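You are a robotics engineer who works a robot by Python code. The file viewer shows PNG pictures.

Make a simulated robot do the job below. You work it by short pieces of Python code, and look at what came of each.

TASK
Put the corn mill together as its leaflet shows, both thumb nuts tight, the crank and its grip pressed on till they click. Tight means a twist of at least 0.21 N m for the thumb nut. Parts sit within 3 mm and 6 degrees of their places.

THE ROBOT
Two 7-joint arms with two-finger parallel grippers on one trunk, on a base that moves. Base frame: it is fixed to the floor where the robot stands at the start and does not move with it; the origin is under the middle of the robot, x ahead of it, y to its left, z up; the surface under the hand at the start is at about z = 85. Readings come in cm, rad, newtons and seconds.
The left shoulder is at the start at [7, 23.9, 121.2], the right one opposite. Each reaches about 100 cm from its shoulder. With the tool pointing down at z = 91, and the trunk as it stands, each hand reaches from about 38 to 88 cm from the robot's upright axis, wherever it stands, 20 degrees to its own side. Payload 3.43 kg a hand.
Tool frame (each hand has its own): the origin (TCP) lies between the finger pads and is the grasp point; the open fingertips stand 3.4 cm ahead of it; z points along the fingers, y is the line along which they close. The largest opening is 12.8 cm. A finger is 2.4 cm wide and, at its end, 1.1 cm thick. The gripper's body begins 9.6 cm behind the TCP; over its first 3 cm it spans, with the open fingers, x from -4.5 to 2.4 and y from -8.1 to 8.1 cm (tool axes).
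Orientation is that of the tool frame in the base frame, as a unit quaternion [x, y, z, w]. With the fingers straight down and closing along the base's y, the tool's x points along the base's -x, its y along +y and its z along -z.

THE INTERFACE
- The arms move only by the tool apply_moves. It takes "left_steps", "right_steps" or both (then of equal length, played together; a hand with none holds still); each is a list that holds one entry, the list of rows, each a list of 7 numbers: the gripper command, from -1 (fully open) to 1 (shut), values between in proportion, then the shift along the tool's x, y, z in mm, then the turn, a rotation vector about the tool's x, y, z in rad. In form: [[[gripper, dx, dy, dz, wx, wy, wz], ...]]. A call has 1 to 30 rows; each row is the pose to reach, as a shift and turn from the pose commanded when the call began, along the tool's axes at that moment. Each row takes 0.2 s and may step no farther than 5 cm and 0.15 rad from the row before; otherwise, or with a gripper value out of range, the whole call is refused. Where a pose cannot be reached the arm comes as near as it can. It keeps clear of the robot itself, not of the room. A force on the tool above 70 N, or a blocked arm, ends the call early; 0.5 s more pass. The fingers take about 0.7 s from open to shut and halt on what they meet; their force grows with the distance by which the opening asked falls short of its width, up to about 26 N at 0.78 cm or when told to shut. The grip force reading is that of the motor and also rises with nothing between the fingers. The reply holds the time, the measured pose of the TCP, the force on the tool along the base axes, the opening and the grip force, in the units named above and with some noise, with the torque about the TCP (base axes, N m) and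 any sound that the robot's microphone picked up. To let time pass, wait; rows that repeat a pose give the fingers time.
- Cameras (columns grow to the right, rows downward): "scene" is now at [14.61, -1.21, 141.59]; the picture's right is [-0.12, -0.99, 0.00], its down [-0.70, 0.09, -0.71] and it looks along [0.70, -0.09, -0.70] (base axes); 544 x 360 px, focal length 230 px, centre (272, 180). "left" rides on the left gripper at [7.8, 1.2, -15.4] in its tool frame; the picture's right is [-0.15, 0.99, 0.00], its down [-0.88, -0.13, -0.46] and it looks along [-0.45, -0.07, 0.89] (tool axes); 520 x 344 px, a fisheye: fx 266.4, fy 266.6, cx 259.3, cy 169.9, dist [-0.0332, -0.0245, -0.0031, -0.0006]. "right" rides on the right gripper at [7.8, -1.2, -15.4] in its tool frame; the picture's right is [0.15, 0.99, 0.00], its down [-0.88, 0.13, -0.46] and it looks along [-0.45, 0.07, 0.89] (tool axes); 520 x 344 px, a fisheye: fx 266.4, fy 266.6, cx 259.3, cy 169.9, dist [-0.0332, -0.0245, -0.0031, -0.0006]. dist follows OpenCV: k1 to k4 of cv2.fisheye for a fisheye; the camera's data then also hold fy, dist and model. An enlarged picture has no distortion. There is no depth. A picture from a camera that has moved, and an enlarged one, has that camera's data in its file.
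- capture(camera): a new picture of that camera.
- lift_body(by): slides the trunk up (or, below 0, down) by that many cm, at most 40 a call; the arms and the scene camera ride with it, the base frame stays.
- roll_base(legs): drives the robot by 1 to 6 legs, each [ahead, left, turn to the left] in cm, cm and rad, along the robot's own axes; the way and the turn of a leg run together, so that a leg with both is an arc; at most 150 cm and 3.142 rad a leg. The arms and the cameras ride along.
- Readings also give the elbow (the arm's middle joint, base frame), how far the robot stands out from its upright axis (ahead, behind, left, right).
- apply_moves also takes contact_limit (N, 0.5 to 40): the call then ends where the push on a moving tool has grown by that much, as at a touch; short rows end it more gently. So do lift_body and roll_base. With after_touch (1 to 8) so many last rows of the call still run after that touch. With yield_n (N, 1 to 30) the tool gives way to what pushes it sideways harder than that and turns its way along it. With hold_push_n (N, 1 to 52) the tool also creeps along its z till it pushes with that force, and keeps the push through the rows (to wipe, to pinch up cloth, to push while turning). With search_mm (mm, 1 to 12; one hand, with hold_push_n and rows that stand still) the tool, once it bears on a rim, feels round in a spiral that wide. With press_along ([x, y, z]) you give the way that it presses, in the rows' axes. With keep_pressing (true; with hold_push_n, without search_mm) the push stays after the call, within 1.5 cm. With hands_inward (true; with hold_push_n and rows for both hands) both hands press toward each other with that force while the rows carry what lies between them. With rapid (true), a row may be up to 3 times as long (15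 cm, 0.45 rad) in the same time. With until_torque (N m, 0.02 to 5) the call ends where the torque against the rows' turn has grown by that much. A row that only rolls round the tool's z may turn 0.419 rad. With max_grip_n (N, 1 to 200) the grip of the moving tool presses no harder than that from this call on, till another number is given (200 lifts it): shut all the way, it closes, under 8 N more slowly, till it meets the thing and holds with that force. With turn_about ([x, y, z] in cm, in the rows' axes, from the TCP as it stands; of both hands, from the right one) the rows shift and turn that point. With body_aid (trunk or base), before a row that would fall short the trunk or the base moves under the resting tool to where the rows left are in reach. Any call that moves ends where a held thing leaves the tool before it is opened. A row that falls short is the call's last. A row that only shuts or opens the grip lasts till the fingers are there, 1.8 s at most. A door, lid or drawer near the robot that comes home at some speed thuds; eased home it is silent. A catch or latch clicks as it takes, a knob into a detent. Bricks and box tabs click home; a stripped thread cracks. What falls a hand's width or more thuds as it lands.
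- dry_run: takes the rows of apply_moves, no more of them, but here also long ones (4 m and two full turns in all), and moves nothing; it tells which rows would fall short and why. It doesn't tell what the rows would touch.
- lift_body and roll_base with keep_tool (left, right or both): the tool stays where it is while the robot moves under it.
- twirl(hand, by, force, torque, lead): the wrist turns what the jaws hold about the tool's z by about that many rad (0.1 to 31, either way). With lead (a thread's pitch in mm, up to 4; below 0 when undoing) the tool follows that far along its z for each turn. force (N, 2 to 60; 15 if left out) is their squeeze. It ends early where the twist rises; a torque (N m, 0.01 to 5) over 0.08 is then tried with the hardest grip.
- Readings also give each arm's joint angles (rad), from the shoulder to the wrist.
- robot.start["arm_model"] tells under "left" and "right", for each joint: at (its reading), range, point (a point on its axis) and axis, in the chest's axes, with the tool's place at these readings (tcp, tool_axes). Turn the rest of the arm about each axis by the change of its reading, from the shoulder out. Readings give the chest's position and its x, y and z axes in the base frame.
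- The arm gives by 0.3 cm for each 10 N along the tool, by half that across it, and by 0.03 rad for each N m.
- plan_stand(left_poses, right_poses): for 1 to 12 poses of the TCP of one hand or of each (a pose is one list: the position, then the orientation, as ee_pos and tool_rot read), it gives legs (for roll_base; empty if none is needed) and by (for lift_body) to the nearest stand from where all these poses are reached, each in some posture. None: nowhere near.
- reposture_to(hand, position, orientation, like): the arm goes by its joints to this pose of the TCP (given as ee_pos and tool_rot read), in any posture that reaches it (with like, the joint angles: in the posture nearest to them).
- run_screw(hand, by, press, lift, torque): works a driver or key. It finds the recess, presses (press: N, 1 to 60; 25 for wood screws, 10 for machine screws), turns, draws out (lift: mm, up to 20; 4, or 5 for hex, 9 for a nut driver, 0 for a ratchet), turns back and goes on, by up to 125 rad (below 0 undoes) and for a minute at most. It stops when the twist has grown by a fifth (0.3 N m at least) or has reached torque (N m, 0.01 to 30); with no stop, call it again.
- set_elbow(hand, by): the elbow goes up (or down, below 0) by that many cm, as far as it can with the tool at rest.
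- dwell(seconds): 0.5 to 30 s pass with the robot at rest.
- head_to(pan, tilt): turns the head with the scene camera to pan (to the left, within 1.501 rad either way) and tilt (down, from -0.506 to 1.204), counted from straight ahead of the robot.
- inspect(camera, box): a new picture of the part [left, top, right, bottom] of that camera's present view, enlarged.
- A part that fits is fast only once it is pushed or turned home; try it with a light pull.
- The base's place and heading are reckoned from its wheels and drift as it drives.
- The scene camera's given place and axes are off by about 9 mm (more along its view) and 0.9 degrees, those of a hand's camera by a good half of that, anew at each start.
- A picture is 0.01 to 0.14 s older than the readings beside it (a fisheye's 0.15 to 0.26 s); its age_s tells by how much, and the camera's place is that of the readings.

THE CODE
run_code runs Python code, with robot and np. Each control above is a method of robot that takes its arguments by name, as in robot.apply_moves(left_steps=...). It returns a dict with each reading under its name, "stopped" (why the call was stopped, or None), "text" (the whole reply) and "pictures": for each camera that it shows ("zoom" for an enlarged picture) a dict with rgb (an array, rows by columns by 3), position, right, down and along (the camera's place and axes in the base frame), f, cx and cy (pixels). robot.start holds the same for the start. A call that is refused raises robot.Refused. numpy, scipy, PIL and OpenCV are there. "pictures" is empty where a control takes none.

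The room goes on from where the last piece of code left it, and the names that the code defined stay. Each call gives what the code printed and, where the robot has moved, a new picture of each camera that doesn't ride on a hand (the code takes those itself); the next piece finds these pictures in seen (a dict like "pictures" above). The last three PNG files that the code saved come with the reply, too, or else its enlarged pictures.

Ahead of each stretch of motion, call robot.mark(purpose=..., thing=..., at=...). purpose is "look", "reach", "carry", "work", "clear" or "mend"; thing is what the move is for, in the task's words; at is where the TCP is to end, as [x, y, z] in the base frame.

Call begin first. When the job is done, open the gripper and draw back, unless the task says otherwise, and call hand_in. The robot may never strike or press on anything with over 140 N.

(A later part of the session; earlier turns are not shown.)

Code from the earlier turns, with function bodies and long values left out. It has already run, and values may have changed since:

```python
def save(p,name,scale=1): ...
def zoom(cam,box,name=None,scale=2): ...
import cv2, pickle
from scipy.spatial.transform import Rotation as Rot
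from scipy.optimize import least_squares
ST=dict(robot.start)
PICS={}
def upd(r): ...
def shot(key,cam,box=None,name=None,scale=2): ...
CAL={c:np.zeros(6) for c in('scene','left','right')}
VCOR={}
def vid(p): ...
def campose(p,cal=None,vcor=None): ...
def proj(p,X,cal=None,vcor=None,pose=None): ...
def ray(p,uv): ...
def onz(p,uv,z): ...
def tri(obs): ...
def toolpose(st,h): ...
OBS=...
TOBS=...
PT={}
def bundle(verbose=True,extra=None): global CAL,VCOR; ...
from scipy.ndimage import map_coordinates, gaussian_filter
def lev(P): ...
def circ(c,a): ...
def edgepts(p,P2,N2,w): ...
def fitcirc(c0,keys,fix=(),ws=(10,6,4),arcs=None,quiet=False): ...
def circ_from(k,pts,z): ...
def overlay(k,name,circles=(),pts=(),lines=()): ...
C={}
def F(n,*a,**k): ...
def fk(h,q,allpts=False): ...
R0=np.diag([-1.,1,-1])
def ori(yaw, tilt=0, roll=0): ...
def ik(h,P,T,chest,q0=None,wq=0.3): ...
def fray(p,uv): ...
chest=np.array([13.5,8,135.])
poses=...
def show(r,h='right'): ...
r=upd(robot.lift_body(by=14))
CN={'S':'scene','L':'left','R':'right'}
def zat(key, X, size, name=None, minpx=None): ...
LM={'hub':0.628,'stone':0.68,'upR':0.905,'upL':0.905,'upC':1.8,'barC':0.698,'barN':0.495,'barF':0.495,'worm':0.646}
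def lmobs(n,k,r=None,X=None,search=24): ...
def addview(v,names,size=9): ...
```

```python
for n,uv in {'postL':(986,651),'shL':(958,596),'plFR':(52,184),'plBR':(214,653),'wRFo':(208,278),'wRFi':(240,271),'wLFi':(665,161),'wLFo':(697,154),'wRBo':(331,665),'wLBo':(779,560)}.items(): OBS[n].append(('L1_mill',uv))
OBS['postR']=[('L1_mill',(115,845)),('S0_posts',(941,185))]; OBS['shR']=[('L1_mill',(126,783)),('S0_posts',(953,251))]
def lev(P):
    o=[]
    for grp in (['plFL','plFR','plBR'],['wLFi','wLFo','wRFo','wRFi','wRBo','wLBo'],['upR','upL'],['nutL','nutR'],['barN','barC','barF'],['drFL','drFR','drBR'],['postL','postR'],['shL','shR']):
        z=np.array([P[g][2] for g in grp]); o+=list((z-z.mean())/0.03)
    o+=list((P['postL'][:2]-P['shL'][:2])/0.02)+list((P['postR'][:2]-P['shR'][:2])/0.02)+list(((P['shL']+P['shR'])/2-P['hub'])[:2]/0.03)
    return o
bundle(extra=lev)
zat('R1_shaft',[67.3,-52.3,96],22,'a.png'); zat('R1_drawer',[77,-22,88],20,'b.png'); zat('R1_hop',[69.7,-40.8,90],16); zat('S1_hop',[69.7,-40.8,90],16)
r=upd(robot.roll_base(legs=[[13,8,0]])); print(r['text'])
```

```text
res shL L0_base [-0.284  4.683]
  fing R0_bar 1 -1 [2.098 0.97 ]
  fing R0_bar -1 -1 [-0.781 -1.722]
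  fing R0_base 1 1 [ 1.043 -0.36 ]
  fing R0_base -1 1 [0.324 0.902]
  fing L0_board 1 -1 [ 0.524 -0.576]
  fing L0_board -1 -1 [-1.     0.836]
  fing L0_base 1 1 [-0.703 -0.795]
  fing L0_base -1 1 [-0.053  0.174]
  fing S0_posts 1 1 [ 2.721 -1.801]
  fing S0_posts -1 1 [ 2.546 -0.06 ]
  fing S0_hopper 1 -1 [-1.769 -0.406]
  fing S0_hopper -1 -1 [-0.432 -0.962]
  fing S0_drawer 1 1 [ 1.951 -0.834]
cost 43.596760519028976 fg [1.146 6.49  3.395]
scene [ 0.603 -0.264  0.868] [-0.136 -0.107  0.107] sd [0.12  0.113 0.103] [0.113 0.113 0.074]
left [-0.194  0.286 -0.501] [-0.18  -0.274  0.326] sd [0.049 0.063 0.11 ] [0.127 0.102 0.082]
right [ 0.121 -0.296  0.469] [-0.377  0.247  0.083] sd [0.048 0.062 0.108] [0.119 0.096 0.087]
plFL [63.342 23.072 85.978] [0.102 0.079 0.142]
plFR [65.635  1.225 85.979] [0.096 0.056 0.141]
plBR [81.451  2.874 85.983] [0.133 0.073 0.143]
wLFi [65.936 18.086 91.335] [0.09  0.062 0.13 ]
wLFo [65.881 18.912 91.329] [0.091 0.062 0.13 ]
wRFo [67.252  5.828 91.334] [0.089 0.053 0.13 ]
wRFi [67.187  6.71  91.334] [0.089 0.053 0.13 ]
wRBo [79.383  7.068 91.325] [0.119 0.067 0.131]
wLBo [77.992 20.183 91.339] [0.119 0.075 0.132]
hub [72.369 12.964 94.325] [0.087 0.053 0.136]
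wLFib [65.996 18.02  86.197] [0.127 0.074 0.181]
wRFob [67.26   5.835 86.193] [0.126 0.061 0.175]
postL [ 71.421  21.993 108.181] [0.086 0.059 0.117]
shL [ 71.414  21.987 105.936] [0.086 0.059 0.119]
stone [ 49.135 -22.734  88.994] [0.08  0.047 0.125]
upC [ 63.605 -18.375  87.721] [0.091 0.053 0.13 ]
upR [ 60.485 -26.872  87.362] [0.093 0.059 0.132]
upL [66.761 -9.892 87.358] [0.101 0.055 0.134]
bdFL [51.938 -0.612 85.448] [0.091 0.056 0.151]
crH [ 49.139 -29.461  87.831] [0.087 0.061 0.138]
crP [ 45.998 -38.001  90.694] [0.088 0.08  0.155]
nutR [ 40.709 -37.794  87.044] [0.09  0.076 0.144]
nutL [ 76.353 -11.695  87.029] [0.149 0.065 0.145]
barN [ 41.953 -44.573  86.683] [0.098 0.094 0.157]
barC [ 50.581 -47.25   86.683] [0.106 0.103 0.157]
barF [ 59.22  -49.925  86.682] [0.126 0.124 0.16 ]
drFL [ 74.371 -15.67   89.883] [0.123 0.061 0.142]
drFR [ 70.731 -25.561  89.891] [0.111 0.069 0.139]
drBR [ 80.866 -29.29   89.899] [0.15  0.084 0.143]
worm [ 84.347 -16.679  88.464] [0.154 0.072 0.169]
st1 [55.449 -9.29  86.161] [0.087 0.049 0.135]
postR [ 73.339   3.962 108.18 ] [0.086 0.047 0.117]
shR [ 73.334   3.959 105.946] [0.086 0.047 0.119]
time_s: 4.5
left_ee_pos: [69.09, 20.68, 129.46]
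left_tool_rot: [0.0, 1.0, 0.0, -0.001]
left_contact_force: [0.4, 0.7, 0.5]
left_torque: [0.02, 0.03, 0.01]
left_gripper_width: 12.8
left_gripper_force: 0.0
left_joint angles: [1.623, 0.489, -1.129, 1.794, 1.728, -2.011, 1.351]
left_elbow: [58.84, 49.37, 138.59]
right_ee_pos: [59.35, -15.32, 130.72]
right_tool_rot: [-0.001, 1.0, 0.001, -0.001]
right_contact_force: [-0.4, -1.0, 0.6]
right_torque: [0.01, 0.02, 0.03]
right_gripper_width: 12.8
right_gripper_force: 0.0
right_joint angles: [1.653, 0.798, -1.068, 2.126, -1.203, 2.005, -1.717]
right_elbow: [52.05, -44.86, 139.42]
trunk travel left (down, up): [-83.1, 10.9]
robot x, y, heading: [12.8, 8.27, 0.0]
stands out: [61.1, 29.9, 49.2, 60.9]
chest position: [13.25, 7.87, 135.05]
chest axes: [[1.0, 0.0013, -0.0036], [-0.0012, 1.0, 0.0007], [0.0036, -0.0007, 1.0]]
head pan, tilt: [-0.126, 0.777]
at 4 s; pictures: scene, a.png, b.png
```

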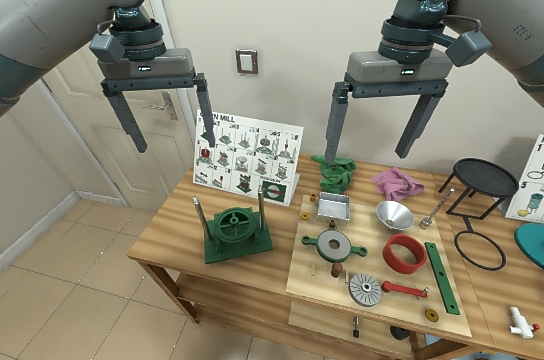

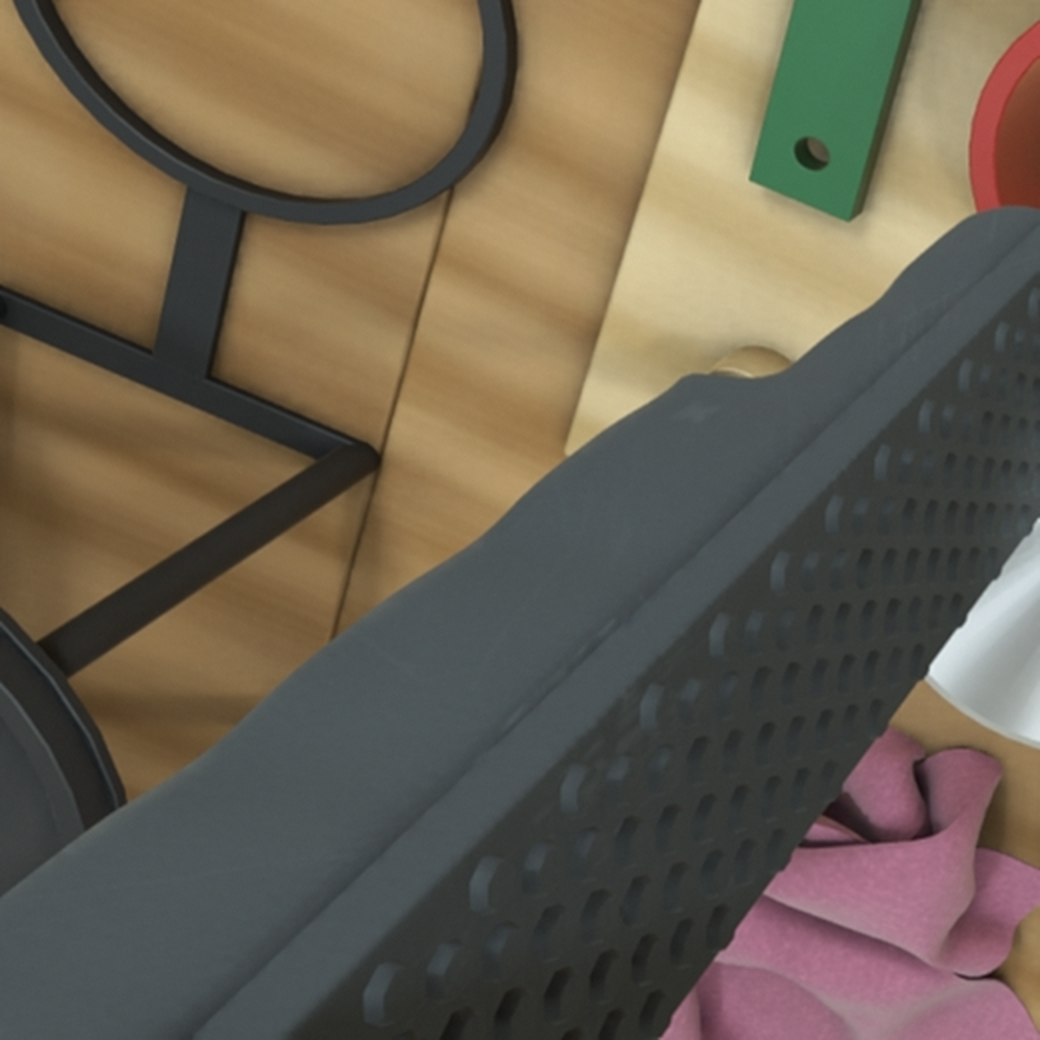

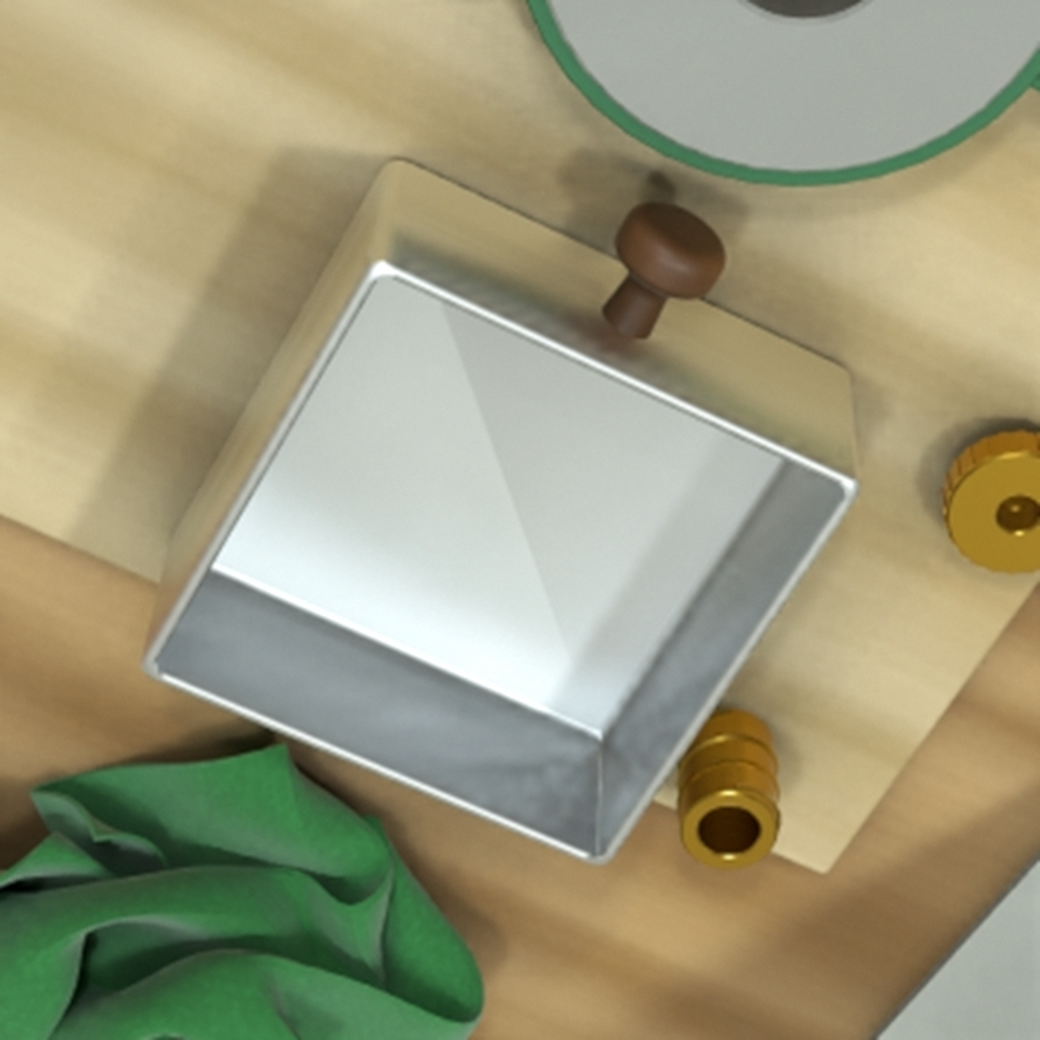

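```python
CAL['ep']=np.zeros(6)
def rod(v): return cv2.Rodrigues(np.asarray(v,float))[0]
def campose(p,cal=None,vcor=None):
    cal=CAL if cal is None else cal; vcor=VCOR if vcor is None else vcor
    if '_R' not in p:
        M=np.array([p['right'],p['down'],p['along']]).T
        U,_,Vt=np.linalg.svd(M); p['_R']=U@Vt
    M=p['_R']; c=cal[p['cam']]
    Cc=np.array(p['position'])+M@c[:3]; M2=M@rod(c[3:])
    v=vcor.get(vid(p))
    if v is not None: Cc=Cc+v[:3]; M2=rod(v[3:])@M2
    if vid(p)[1:] in('0','1') and 'ep' in cal:
        e=cal['ep']; Re=rod(e[3:]); o=np.array([13,8,100.]); Cc=Re@(Cc-o)+o+e[:3]; M2=Re@M2
    return Cc,M2
def bundle(verbose=True,extra=None,only=None):
    names=[n for n in OBS if len(OBS[n])>1]; cams=['scene','left','right','ep']
    views=sorted({vid(PICS[k]) for n in names for k,_ in OBS[n]}|{vid(PICS[t[0]]) for t in TOBS})
    x0=np.concatenate([CAL[c] for c in cams]+[[1.146,6.49,3.4]]+[VCOR.get(v,np.zeros(6)) for v in views]+[PT[n] if n in PT else tri(OBS[n]) for n in names])
    nv=len(views); B=27
    def unpack(x):
        cal={c:x[6*i:6*i+6] for i,c in enumerate(cams)}; fg=x[24:27]
        vc={v:x[B+6*i:B+6+6*i] for i,v in enumerate(views)}
        P=x[B+6*nv:].reshape(-1,3); return cal,fg,vc,dict(zip(names,P))
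    def res(x,show=False):
        cal,fg,vc,P=unpack(x); out=[]; poses={}
        def ps(k):
            v=k.split('_')[0]
            if v not in poses: poses[v]=campose(PICS[k],cal,vc)
            return poses[v]
        for n in names:
            for k,uv in OBS[n]:
                e=proj(PICS[k],P[n],pose=ps(k))-uv; out+=list(e/(1.8 if isinstance(uv[0],int) else 0.7))
                if show and np.hypot(*e)>(3.5 if isinstance(uv[0],int) else 1.6): print('  res',n,k,e)
        c2={c:cal[c] for c in cams[:3]}
        for k,h,(sx,sy),uv in TOBS:
            t,Rm=toolpose(PICS[k]['st'],h); X=t+Rm@np.array([sx*fg[0],sy*fg[1],fg[2]])
            own=PICS[k]['cam']==h
            e=proj(PICS[k],X,c2,{} if own else vc)-uv; out+=list(e/(3 if own else 5))
            if show and np.hypot(*e)>4: print('  fing',k,sx,sy,e)
        for c in cams[:3]:
            s=(0.6,0.01) if c=='scene' else (0.33,0.0055)
            out+=list(cal[c][:3]/s[0])+list(cal[c][3:]/s[1])
        out+=list(cal['ep']/[1,1,.01,.0002,.0002,.02])
        for v in views: out+=list(vc[v][:3]/0.03)+list(vc[v][3:]/0.0008)
        out+=[(fg[0]-1.0)/0.3,(fg[1]-6.4)/0.05,(fg[2]-3.4)/0.08]
        if extra: out+=list(extra(P))
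        return np.array(out)
    s=least_squares(res,x0,loss='soft_l1',f_scale=2,x_scale='jac',ftol=1e-5)
    cal,fg,vc,P=unpack(s.x); CAL.update(cal); VCOR.update(vc); PT.update(P)
    cov=np.linalg.pinv(s.jac.T@s.jac); sd=np.sqrt(np.diag(cov))
    if verbose:
        res(s.x,True); print('cost',s.cost,'fg',fg)
        for i,c in enumerate(cams): print(c,cal[c][:3],np.degrees(cal[c][3:]),'sd',sd[6*i:6*i+3],np.degrees(sd[6*i+3:6*i+6]))
        for v in views: print('  ',v,vc[v][:3],np.degrees(vc[v][3:]))
        for i,n in enumerate(names):
            if only is None or n in only: print(n,P[n],sd[B+6*nv+3*i:B+3+6*nv+3*i])
addview('S2',LM); addview('L2',['hub','stone','upR','upC','upL','worm']); addview('R2',['stone','upR','upL','upC','barC','barN','barF','worm','hub'])
shot('S2_leaf','scene',[188,108,258,168],'a.png')
zat('R2_drawer',[77,-22,88],20,'b.png'); zat('S2_drawer',[77,-22,88],20,'c.png');
```

```text
S2_hub shift [-0.3  4.8] q 1.00 px/cm 36
S2_stone shift [2.4 5.2] q 0.93 px/cm 36
S2_upR shift [0.9 3.9] q 0.98 px/cm 33
S2_upL shift [0.8 5. ] q 0.98 px/cm 34
S2_upC shift [0.5 4.2] q 0.97 px/cm 34
S2_barC shift [0.9 2.6] q 1.00 px/cm 31
S2_barN shift [1.7 3. ] q 1.00 px/cm 32
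S2_barF shift [0.9 2.1] q 0.88 px/cm 29
S2_worm shift [0.1 3.3] q 1.00 px/cm 30
L2_hub shift [-10.7 -11.7] q 1.00 px/cm 59
L2_stone shift [-0.3 -0.9] q 1.00 px/cm 8
L2_upR shift [-1.5 -2.5] q 1.00 px/cm 18
L2_upC shift [-1.4 -3.4] q 1.00 px/cm 25
L2_upL shift [-4.4 -5.9] q 1.00 px/cm 33
L2_worm shift [-5.4 -6.7] q 1.00 px/cm 35
R2_stone shift [-4. -9.] q 1.00 px/cm 47
R2_upR shift [-2.9 -9.4] q 0.93 px/cm 45
R2_upL shift [ -6.8 -10.8] q 0.97 px/cm 52
R2_upC shift [-4.7 -9.2] q 0.88 px/cm 51
R2_barC shift [ 0.8 -4.3] q 1.00 px/cm 25
R2_barN out
R2_barF shift [ 0.3 -5.8] q 1.00 px/cm 25
R2_worm shift [ -4.9 -11.5] q 1.00 px/cm 51
R2_hub shift [-6.7 -8.6] q 1.00 px/cm 43
at 4 s; pictures: a.png, b.png, c.png
```

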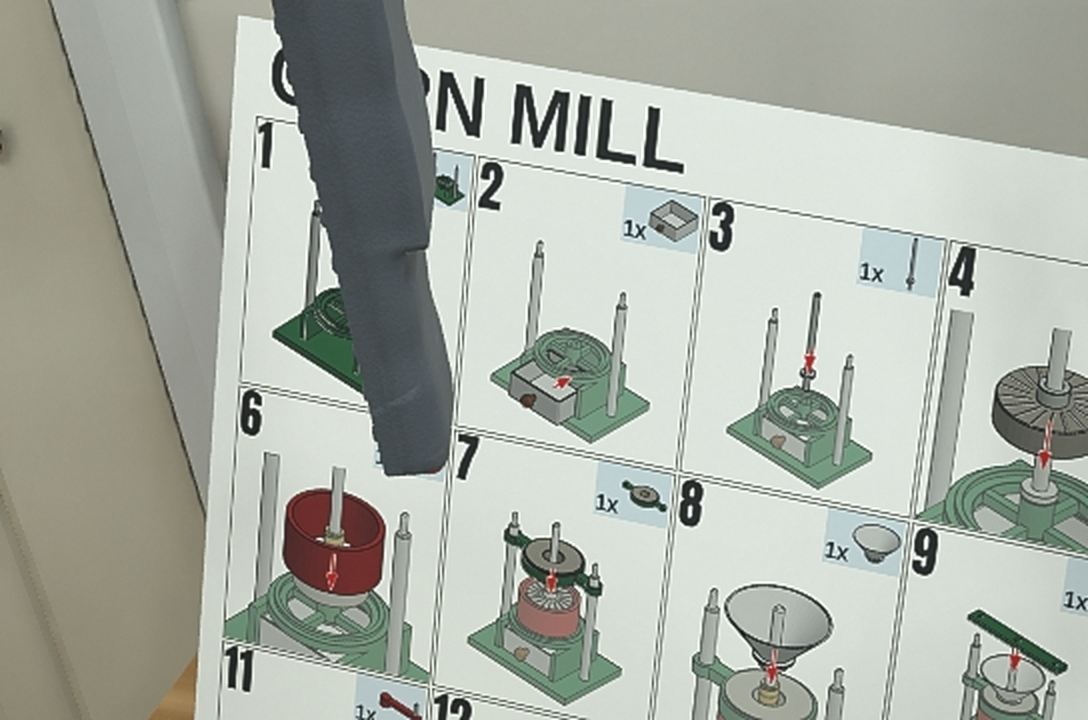

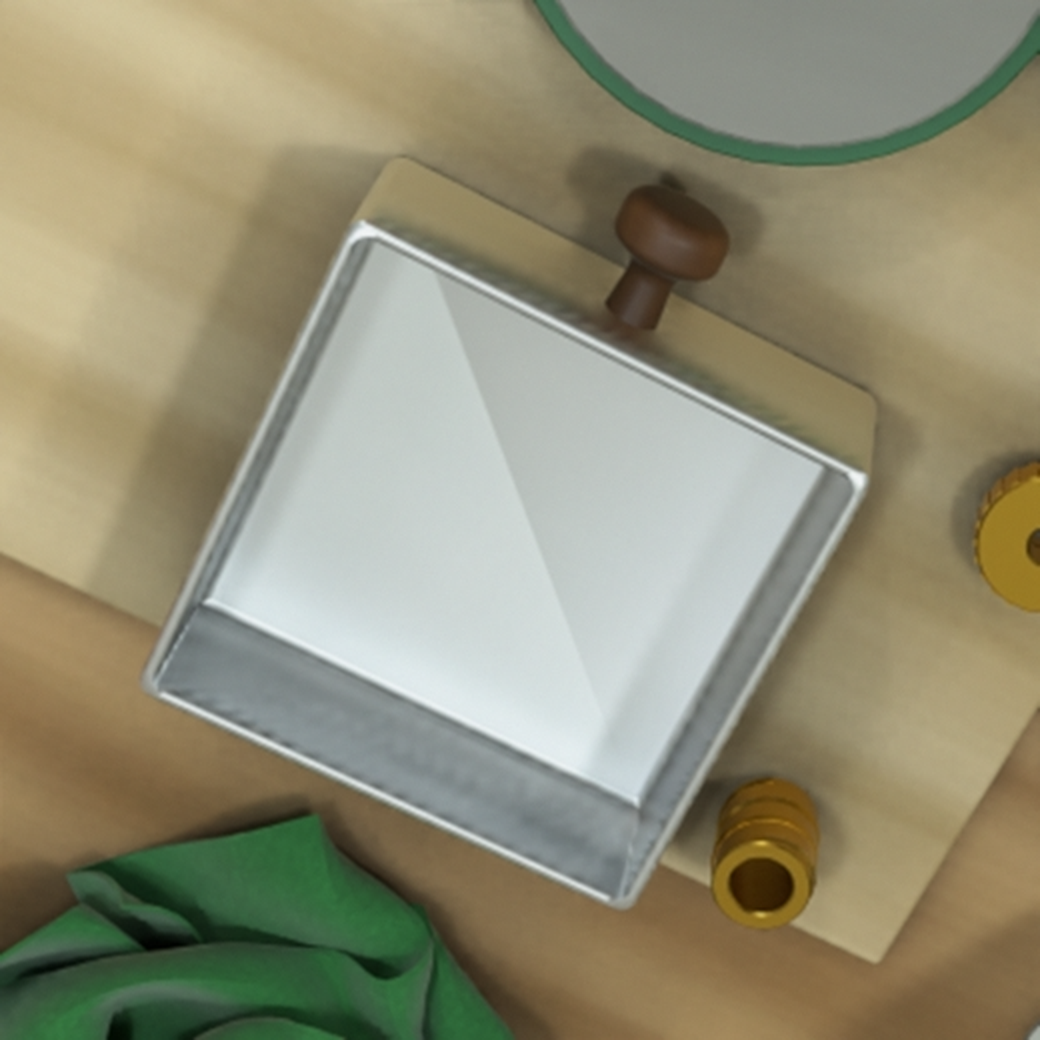

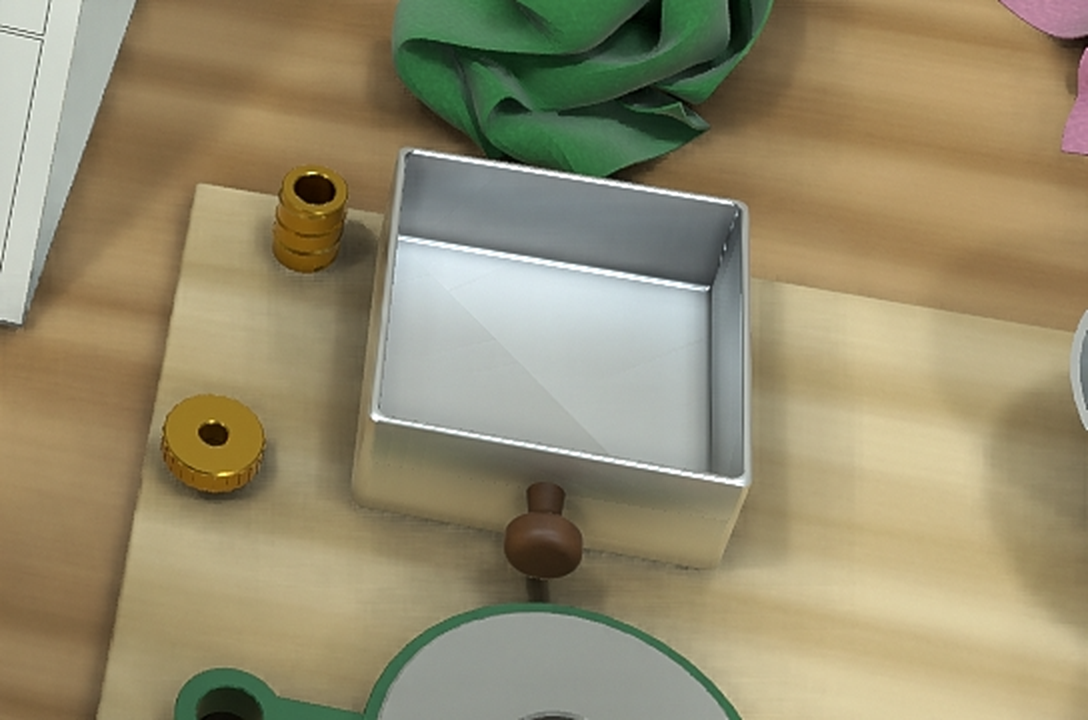

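```python
OBS['drFL']+=[('R2_drawer',(866,479)),('S2_drawer',(372,420))]
OBS['drFR']+=[('R2_drawer',(357,224)),('S2_drawer',(749,485))]
OBS['drBR']+=[('R2_drawer',(143,689)),('S2_drawer',(745,202))]
OBS['drBL']=[('R2_drawer',(627,908)),('S2_drawer',(401,149)),('R1_drawer',(605,862))]
OBS['nutL']+=[('S2_drawer',(213,433))]
OBS['worm']=[o for o in OBS['worm'] if o[0]!='R0_up']
OBS['shL']=[o for o in OBS['shL'] if o[0]!='L0_base']
import time; t0=time.time(); bundle(extra=lev); print(time.time()-t0)
D=np.array([PT[k] for k in('drFL','drFR','drBR','drBL')]); dc=D.mean(0); a=(D[2]+D[3]-D[0]-D[1])/2; b=(D[0]+D[3]-D[1]-D[2])/2
print('drawer',dc,np.linalg.norm(a),np.linalg.norm(b),np.degrees(np.arctan2(a[1],a[0])),np.degrees(np.arctan2(b[1],b[0]))-90)
kn=tri([('S2_drawer',(543,545)),('R2_drawer',(672,232)),('R1_drawer',(670,250))]); print('knob',kn,(kn-dc)@a/np.linalg.norm(a),(kn-dc)@b/np.linalg.norm(b))
print('board',tri([('S2_drawer',(198,183)),('R2_drawer',(878,963)),('R1_drawer',(825,873))]))
zat('S2_mill',[72.2,12.9,98],26,'a.png'); zat('R2_mill',[72.2,12.9,96],26,'b.png'); zat('S2_shaft',[67.3,-52.3,96],20,'c.png');
```

```text
cost 62.305771145411015 fg [1.145 6.488 3.398]
scene [ 0.592 -0.318  0.888] [-0.226 -0.037  0.11 ] sd [0.09  0.095 0.095] [0.091 0.09  0.065]
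left [-0.145  0.316 -0.453] [-0.072 -0.398  0.335] sd [0.043 0.056 0.103] [0.101 0.086 0.07 ]
right [ 0.146 -0.234  0.416] [-0.229  0.23   0.018] sd [0.044 0.055 0.1  ] [0.094 0.084 0.076]
ep [-0.169 -0.159 -0.007] [0.008 0.004 0.029] sd [0.049 0.052 0.011] [0.012 0.011 0.04 ]
   L0 [0.006 0.015 0.026] [-0.008 -0.023  0.021]
   L1 [-0.004 -0.027 -0.103] [ 0.036  0.009 -0.014]
   L2 [0.001 0.014 0.029] [-0.025  0.012 -0.016]
   R0 [-0.005 -0.008  0.007] [ 0.029 -0.006 -0.133]
   R1 [ 0.017 -0.009 -0.081] [-0.004 -0.015  0.077]
   R2 [-0.002  0.017  0.099] [-0.023  0.006  0.024]
   S0 [-0.001  0.013 -0.   ] [0.014 0.009 0.02 ]
   S1 [0.001 0.016 0.017] [ 0.017 -0.024  0.019]
   S2 [ 0.002 -0.034 -0.017] [-0.032  0.015 -0.042]
plFL [63.073 22.869 85.997] [0.096 0.077 0.137]
plFR [65.366  1.064 85.997] [0.091 0.063 0.136]
plBR [81.126  2.708 85.999] [0.115 0.072 0.137]
wLFi [65.676 17.895 91.344] [0.083 0.061 0.124]
wLFo [65.62  18.719 91.34 ] [0.083 0.061 0.124]
wRFo [66.988  5.663 91.342] [0.084 0.058 0.124]
wRFi [66.924  6.543 91.342] [0.084 0.058 0.124]
wRBo [79.071  6.897 91.336] [0.103 0.066 0.125]
wLBo [77.684 19.977 91.347] [0.1   0.068 0.125]
hub [72.075 12.782 94.347] [0.069 0.05  0.114]
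wLFib [65.715 17.823 86.231] [0.131 0.076 0.191]
wRFob [66.984  5.664 86.214] [0.131 0.066 0.184]
postL [ 71.158  21.782 108.17 ] [0.072 0.054 0.111]
shL [ 71.154  21.774 105.95 ] [0.072 0.054 0.113]
stone [ 48.896 -22.88   89.006] [0.086 0.061 0.11 ]
upC [ 63.359 -18.516  87.701] [0.084 0.06  0.113]
upR [ 60.233 -27.005  87.372] [0.089 0.066 0.115]
upL [ 66.483 -10.047  87.358] [0.081 0.057 0.115]
bdFL [51.69  -0.769 85.479] [0.098 0.071 0.157]
crH [ 48.893 -29.598  87.871] [0.096 0.077 0.131]
crP [ 45.772 -38.145  90.716] [0.104 0.093 0.163]
nutR [ 40.479 -37.954  87.041] [0.105 0.09  0.144]
nutL [ 76.089 -11.839  87.025] [0.129 0.069 0.143]
barN [ 41.742 -44.746  86.665] [0.107 0.088 0.124]
barC [ 50.37  -47.409  86.663] [0.108 0.091 0.125]
barF [ 58.997 -50.075  86.665] [0.113 0.098 0.127]
drFL [ 74.039 -15.811  89.905] [0.092 0.064 0.127]
drFR [ 70.427 -25.718  89.913] [0.093 0.07  0.127]
drBR [ 80.563 -29.424  89.918] [0.111 0.08  0.129]
worm [ 84.004 -16.808  88.515] [0.091 0.069 0.126]
st1 [55.192 -9.439 86.182] [0.092 0.065 0.136]
postR [ 73.054   3.814 108.173] [0.078 0.051 0.112]
shR [ 73.048   3.811 105.954] [0.077 0.051 0.114]
drBL [ 84.123 -19.472  89.908] [0.134 0.074 0.182]
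3.9849016666412354
drawer [ 77.288 -22.606  89.911] 10.760306652227088 10.557268348249272 -20.01648189499303 -19.85915531065382
knob [ 70.356 -20.091  88.018] -7.374554969260208 0.012684972529338007
board [ 87.294 -14.043  85.498]
at 4 s; pictures: a.png, b.png, c.png
```

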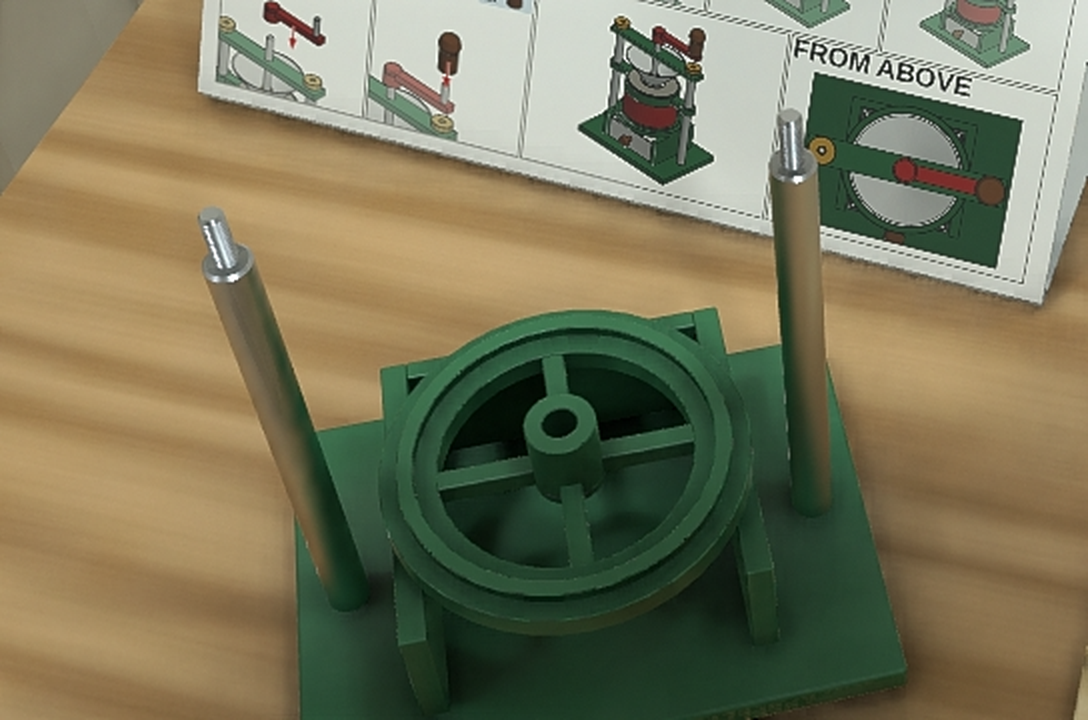

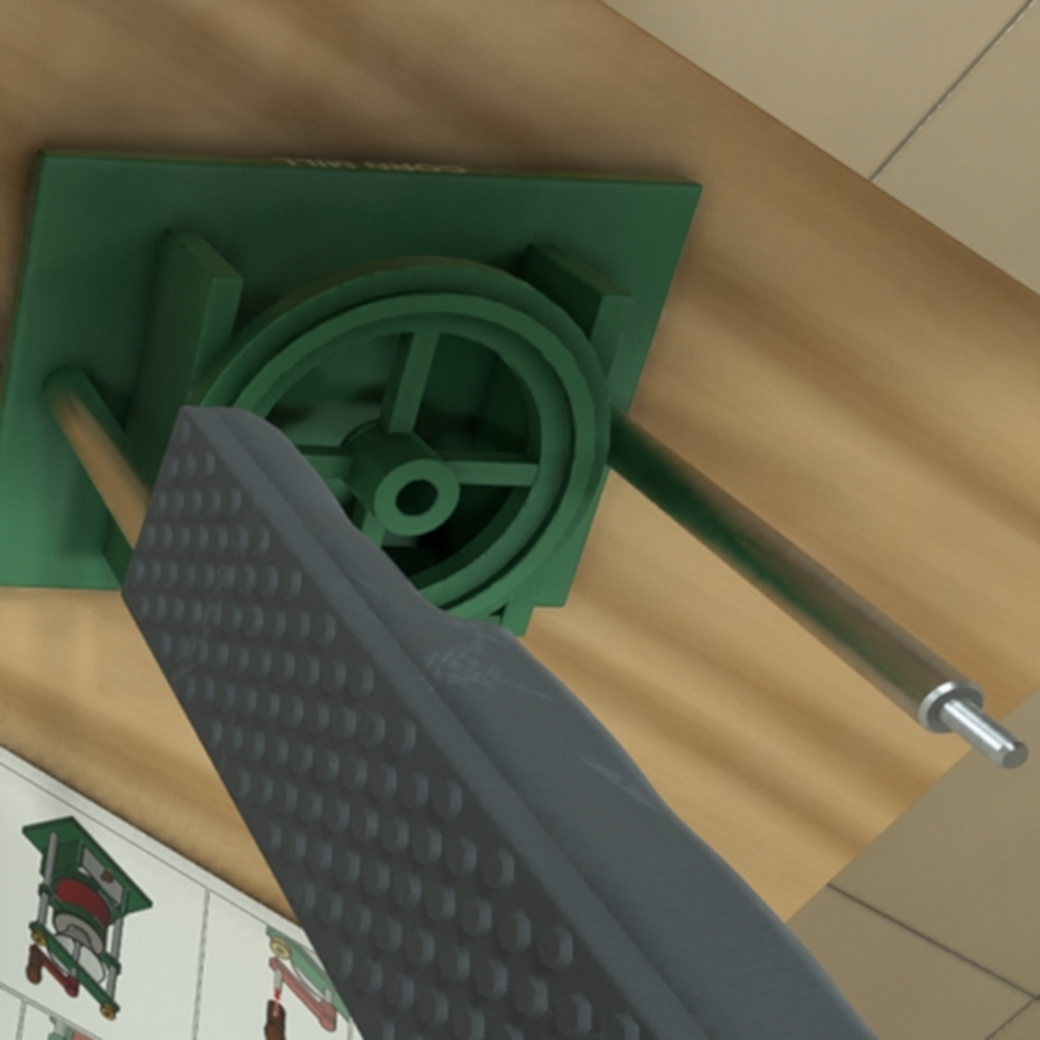

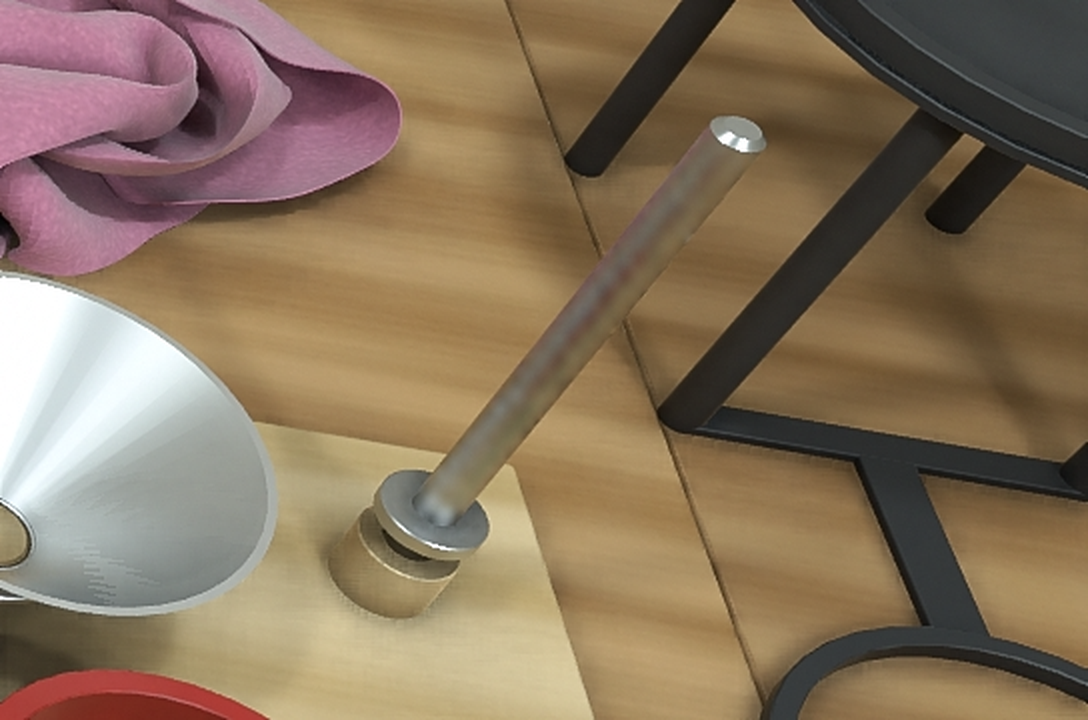

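```python
for v in ('S2','R2'):
    zat(v+'_cas',[57.2,-38.6,89],15); zat(v+'_hop',[69.5,-41,90],16); zat(v+'_sto',[48.9,-22.9,88],12); zat(v+'_crank',[47.3,-34,88],14); zat(v+'_nutR',PT['nutR'],6); zat(v+'_nutL',PT['nutL'],6); zat(v+'_grip',[54.9,-16.5,88],8)
def G(n,keys,**k): return F(n,C[n]+[-.12,-.18,-.12,0],[x for x in keys if x in PICS],**k)
G('casO',['S0_right','R0_bar','S2_cas'],ws=(5,3)); G('casI',['S0_right','R0_bar','S2_cas'],ws=(5,3))
G('hopO',['S0_hopper','S1_hop','S2_hop','L0_shaft'],ws=(4,3))
G('stoO',['S0_crank','R0_stone','L0_board','S2_sto','R2_sto'],ws=(5,3))
G('upO',['S0_up','R0_up','L0_board'],ws=(5,3)); G('crH',['S0_crank','R0_crank','L0_board','S2_crank','R2_crank'],ws=(5,3))
G('collar',['L0_shaft','S0_hopper','S1_shaft','S2_shaft'],ws=(4,3))
G('nutR',['S0_crank','R0_crank','S2_nutR'],ws=(5,3)); G('nutL',['S0_drawer','R0_up','S2_nutL','R2_nutL'],ws=(5,3))
print('shaft top',tri([('S1_shaft',(662,127)),('S2_shaft',(740,130)),('L0_shaft',(203,635))]))
F('seatI',[72.08,12.79,92.8,5.53],['L0_ring','S0_base','L1_mill','S2_mill'],ws=(5,3)); F('seatO',[72.08,12.79,92.3,6.8],['L0_ring','S0_base','L1_mill','S2_mill'],ws=(5,3)); F('seatII',[72.08,12.79,92.3,4.7],['L0_ring','S0_base','L1_mill','S2_mill'],ws=(5,3))

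def E2R(e): return Rot.from_euler('ZYX',[e[0],-e[1],e[2]],degrees=True).as_matrix()@R0
def R2E(T):
    E=Rot.from_matrix(T@R0.T).as_euler('ZYX',degrees=True); return np.array([E[0],-E[1],E[2]])
GR={'left':-1.,'right':-1.}
def gw(w): return float(np.clip(1-2*w/12.8,-1,1))
def W(p=None,e=None,g=None,v=20,t=0): return dict(p=p,e=e,g=g,v=v,t=t)
def timeline(h,wps):
    P,T=toolpose(ST,h); cur=np.r_[P,R2E(T),GR[h]]; K=[cur]; ts=[0.]
    for w in wps:
        n=cur.copy()
        if w['p'] is not None: n[:3]=w['p']
        if w['e'] is not None: n[3:6]=(list(w['e'])+[0])[:3]
        if w['g'] is not None: n[6]=w['g']
        ang=Rot.from_matrix(E2R(n[3:6])@E2R(cur[3:6]).T).magnitude()
        ts.append(ts[-1]+max(np.linalg.norm(n[:3]-cur[:3])/w['v'],ang/0.68,w['t'],0.02)); K.append(n); cur=n
    return np.array(ts),np.array(K)
def sample(ts,K,n,sm):
    tot=ts[-1]+sm; out=[]
    for i in range(1,n+1):
        tt=tot*i/n-np.linspace(0,sm,21); out.append([np.interp(tt,ts,K[:,j]).mean() for j in range(7)])
    return np.array(out)
def torows(h,Sx):
    P,T=toolpose(ST,h)
    return [[float(np.clip(s[6],-1,1)),*map(float,T.T@(s[:3]-P)*10),*map(float,Rot.from_matrix(T.T@E2R(s[3:6])).as_rotvec())] for s in Sx]
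LAST={}
def go(right=None,left=None,sm=0.5,dry=False,hold=0,**kw):
    tl={h:timeline(h,w) for h,w in(('right',right),('left',left)) if w}
    n=int(np.ceil(max(t[0][-1]+sm for t in tl.values())/0.2-1e-6)); args={}
    for h,(ts,K) in tl.items():
        LAST[h]=sample(ts,K,n,sm); rows=torows(h,LAST[h]); args[h+'_steps']=[rows+[rows[-1]]*hold]
    assert n+hold<=30,('too many rows',n)
    if dry: print(n,'rows:',robot.dry_run(**args)['text']); return
    r=upd(robot.apply_moves(**args,**kw))
    for h in tl: GR[h]=tl[h][1][-1,6]
    show(r,'both' if len(tl)>1 else list(tl)[0]); return r
def grip(g,h='right',**kw):
    r=upd(robot.apply_moves(**{h+'_steps':[[[g,0,0,0,0,0,0]]]},**kw)); GR[h]=g; show(r,h); return r
def uv(y): return np.array([np.cos(np.radians(y)),np.sin(np.radians(y)),0])
Z=np.array([0,0,1.])
MC=np.array([72.09,12.79,0]); MY=6.0
def mill(a,b,z): return MC+a*uv(MY)+b*uv(MY+90)+z*Z
dg=np.r_[dc[:2],90.1]-4.1*uv(-19.95); print(dg)
wr=[W(dg+8*Z,(-19.95,0),gw(12.6)),W(dg,v=8)]; wl=[W([59.9,38,113],(-64,55))]
go(wr,wl,dry=True)
```

```text
casO circle [ 57.218 -38.662  90.778   5.412] med res 0.26 inl 192 / 204
casI circle [ 57.201 -38.642  90.806   4.719] med res 0.48 inl 183 / 200
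hopO circle [ 69.609 -41.078  91.534   6.024] med res 0.24 inl 277 / 286
stoO circle [ 48.862 -22.858  87.743   4.183] med res 0.57 inl 288 / 355
upO circle [ 63.365 -18.548  87.341   5.389] med res 0.78 inl 139 / 183
crH circle [ 48.907 -29.609  88.053   1.107] med res 0.37 inl 318 / 349
collar circle [ 67.146 -52.452  89.239   1.398] med res 0.50 inl 206 / 257
nutR circle [ 40.503 -37.941  86.993   1.519] med res 0.58 inl 177 / 206
nutL circle [ 76.161 -11.865  86.893   1.525] med res 0.37 inl 231 / 263
shaft top [ 67.1   -52.315 105.234]
seatI circle [72.056 12.782 92.833  5.526] med res 0.50 inl 275 / 288
seatO circle [72.091 12.782 92.306  6.81 ] med res 0.48 inl 259 / 284
seatII circle [72.056 12.779 92.345  4.714] med res 0.47 inl 278 / 282
[ 73.434 -21.208  90.1  ]
17 rows: every row is in reach
at 4 s; pictures: scene, 117_zoom.png, 118_zoom.png, 119_zoom.png
```

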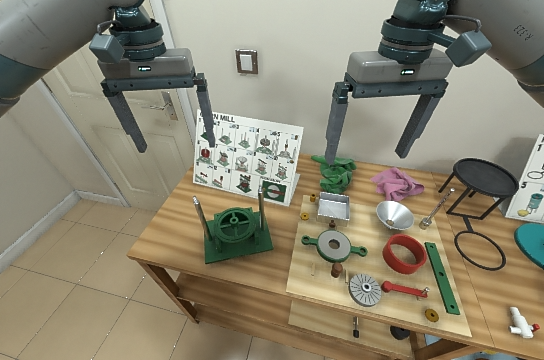

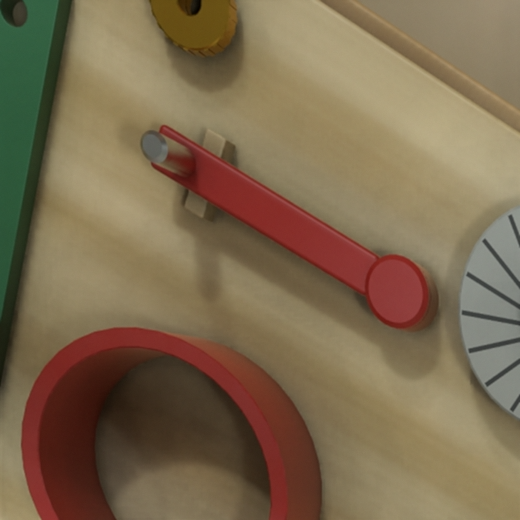

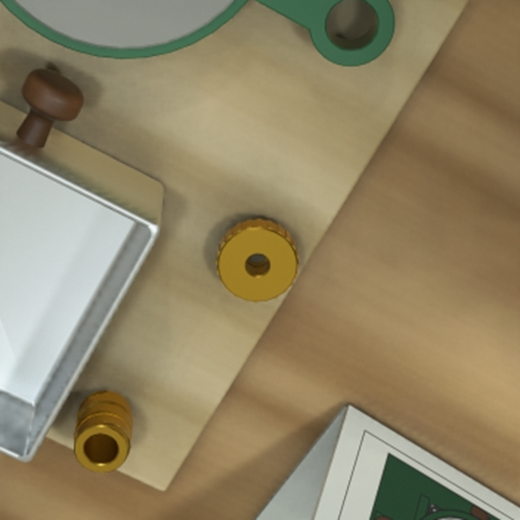

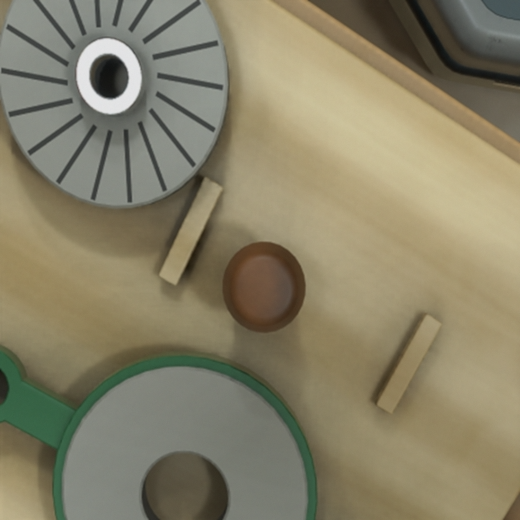

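```python
robot.mark(purpose='reach',thing='drawer',at=list(map(float,dg)))
wr=[W(dg+9*Z,(-19.95,0)),W(dg+4.5*Z,v=10)]
r=go(wr,wl); print(r['text']); print('target',dg+4.5*Z)
shot('L3_full','left',None,'a.png'); shot('R3_full','right',None,'b.png');
```

```text
t 8.7 stopped: None
left [ 59.77  38.04 113.15] yaw -63.92 tilt 54.94 side 0.17 F [0.4, -0.4, 0.0] T [0.01, -0.02, -0.03] w 12.8 0.1 q [1.035, 1.539, -1.288, 2.251, 2.03, -0.552, -0.792]
right [ 73.53 -21.19  94.72] yaw -19.58 tilt 0.15 side -0.21 F [0.1, 0.2, -0.3] T [0.02, -0.02, 0.0] w 12.8 0.0 q [1.223, 0.817, -1.499, 1.693, -1.838, 1.419, -1.908]
{"left joints allow a turn about the tool's z of": [2.094, -3.665], "right joints allow a turn about the tool's z of": [5.061, -1.047]}
time_s: 8.7
left_ee_pos: [59.77, 38.04, 113.15]
left_tool_rot: [0.469, 0.753, -0.243, 0.392]
left_contact_force: [0.4, -0.4, 0.0]
left_torque: [0.01, -0.02, -0.03]
left_gripper_width: 12.8
left_gripper_force: 0.1
left_joint angles: [1.035, 1.539, -1.288, 2.251, 2.03, -0.552, -0.792]
left_elbow: [23.87, 74.89, 133.7]
right_ee_pos: [73.53, -21.19, 94.72]
right_tool_rot: [0.17, 0.985, -0.002, 0.001]
right_contact_force: [0.1, 0.2, -0.3]
right_torque: [0.02, -0.02, 0.0]
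right_gripper_width: 12.8
right_gripper_force: 0.0
right_joint angles: [1.223, 0.817, -1.499, 1.693, -1.838, 1.419, -1.908]
right_elbow: [49.47, -45.17, 124.52]
left joints allow a turn about the tool's z of: [2.094, -3.665]
right joints allow a turn about the tool's z of: [5.061, -1.047]
trunk travel left (down, up): [-83.1, 10.9]
robot x, y, heading: [12.8, 8.27, 0.0]
stands out: [66.1, 29.9, 74.2, 60.5]
chest position: [13.23, 8.24, 135.0]
chest axes: [[1.0, 0.0013, -0.0031], [-0.0013, 1.0, -0.0006], [0.0031, 0.0006, 1.0]]
head pan, tilt: [-0.126, 0.777]
target [ 73.434 -21.208  94.6  ]
at 9 s; pictures: scene, a.png, b.png
```

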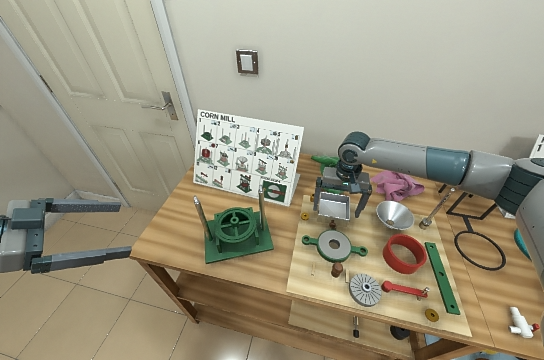

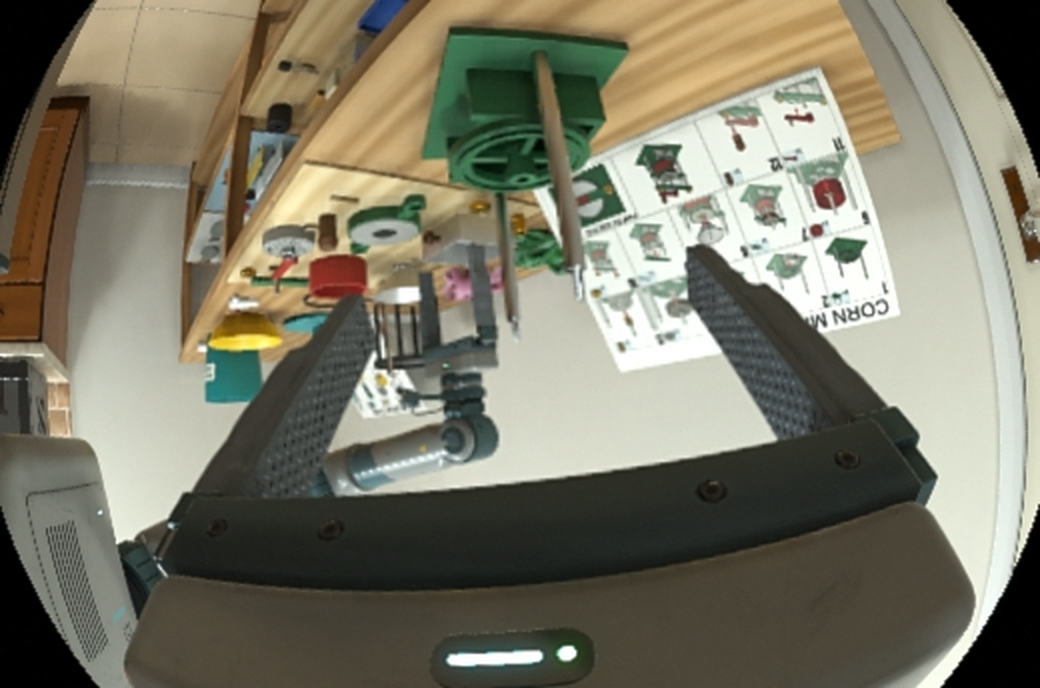

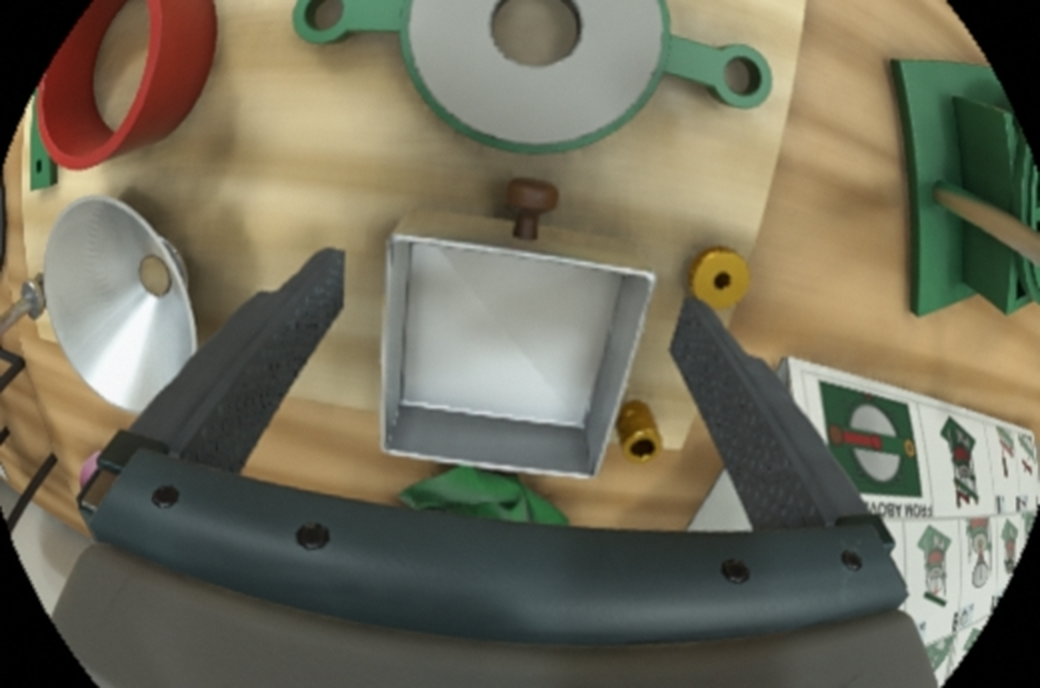

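```python
addview('R3',['upL','upC','worm'],size=6); addview('L3',['hub','upC'],size=8)
zat('R3_drawer',[77.3,-22.6,89],15,'a.png')
zat('L3_posts',mill(0,2,104),12,'b.png')
zat('L3_hand',[73.5,-21,102],32,'c.png')
for n in ('drFL','drFR','drBR','drBL'): print(n,proj(PICS['R3_drawer'],PT[n]))
for n in ('postL','postR','shL','shR'): print(n,proj(PICS['L3_posts'],PT[n]))
```

```text
R3_upL shift [25.7 -4.9] q 0.67 px/cm 76
R3_upC shift [ 24.5 -16.1] q 0.85 px/cm 127
R3_worm shift [20.9  3. ] q 0.92 px/cm 107
L3_hub shift [-1.3 25.6] q 1.00 px/cm 61
L3_upC shift [ 0.6 12. ] q 0.97 px/cm 38
drFL [964.711 252.151]
drFR [183.633 136.801]
drBR [158.918 777.161]
drBL [794.174 849.408]
postL [749.143 709.345]
postR [345.287 981.843]
shL [720.499 520.387]
shR [327.885 850.485]
at 9 s; pictures: a.png, b.png, c.png
```

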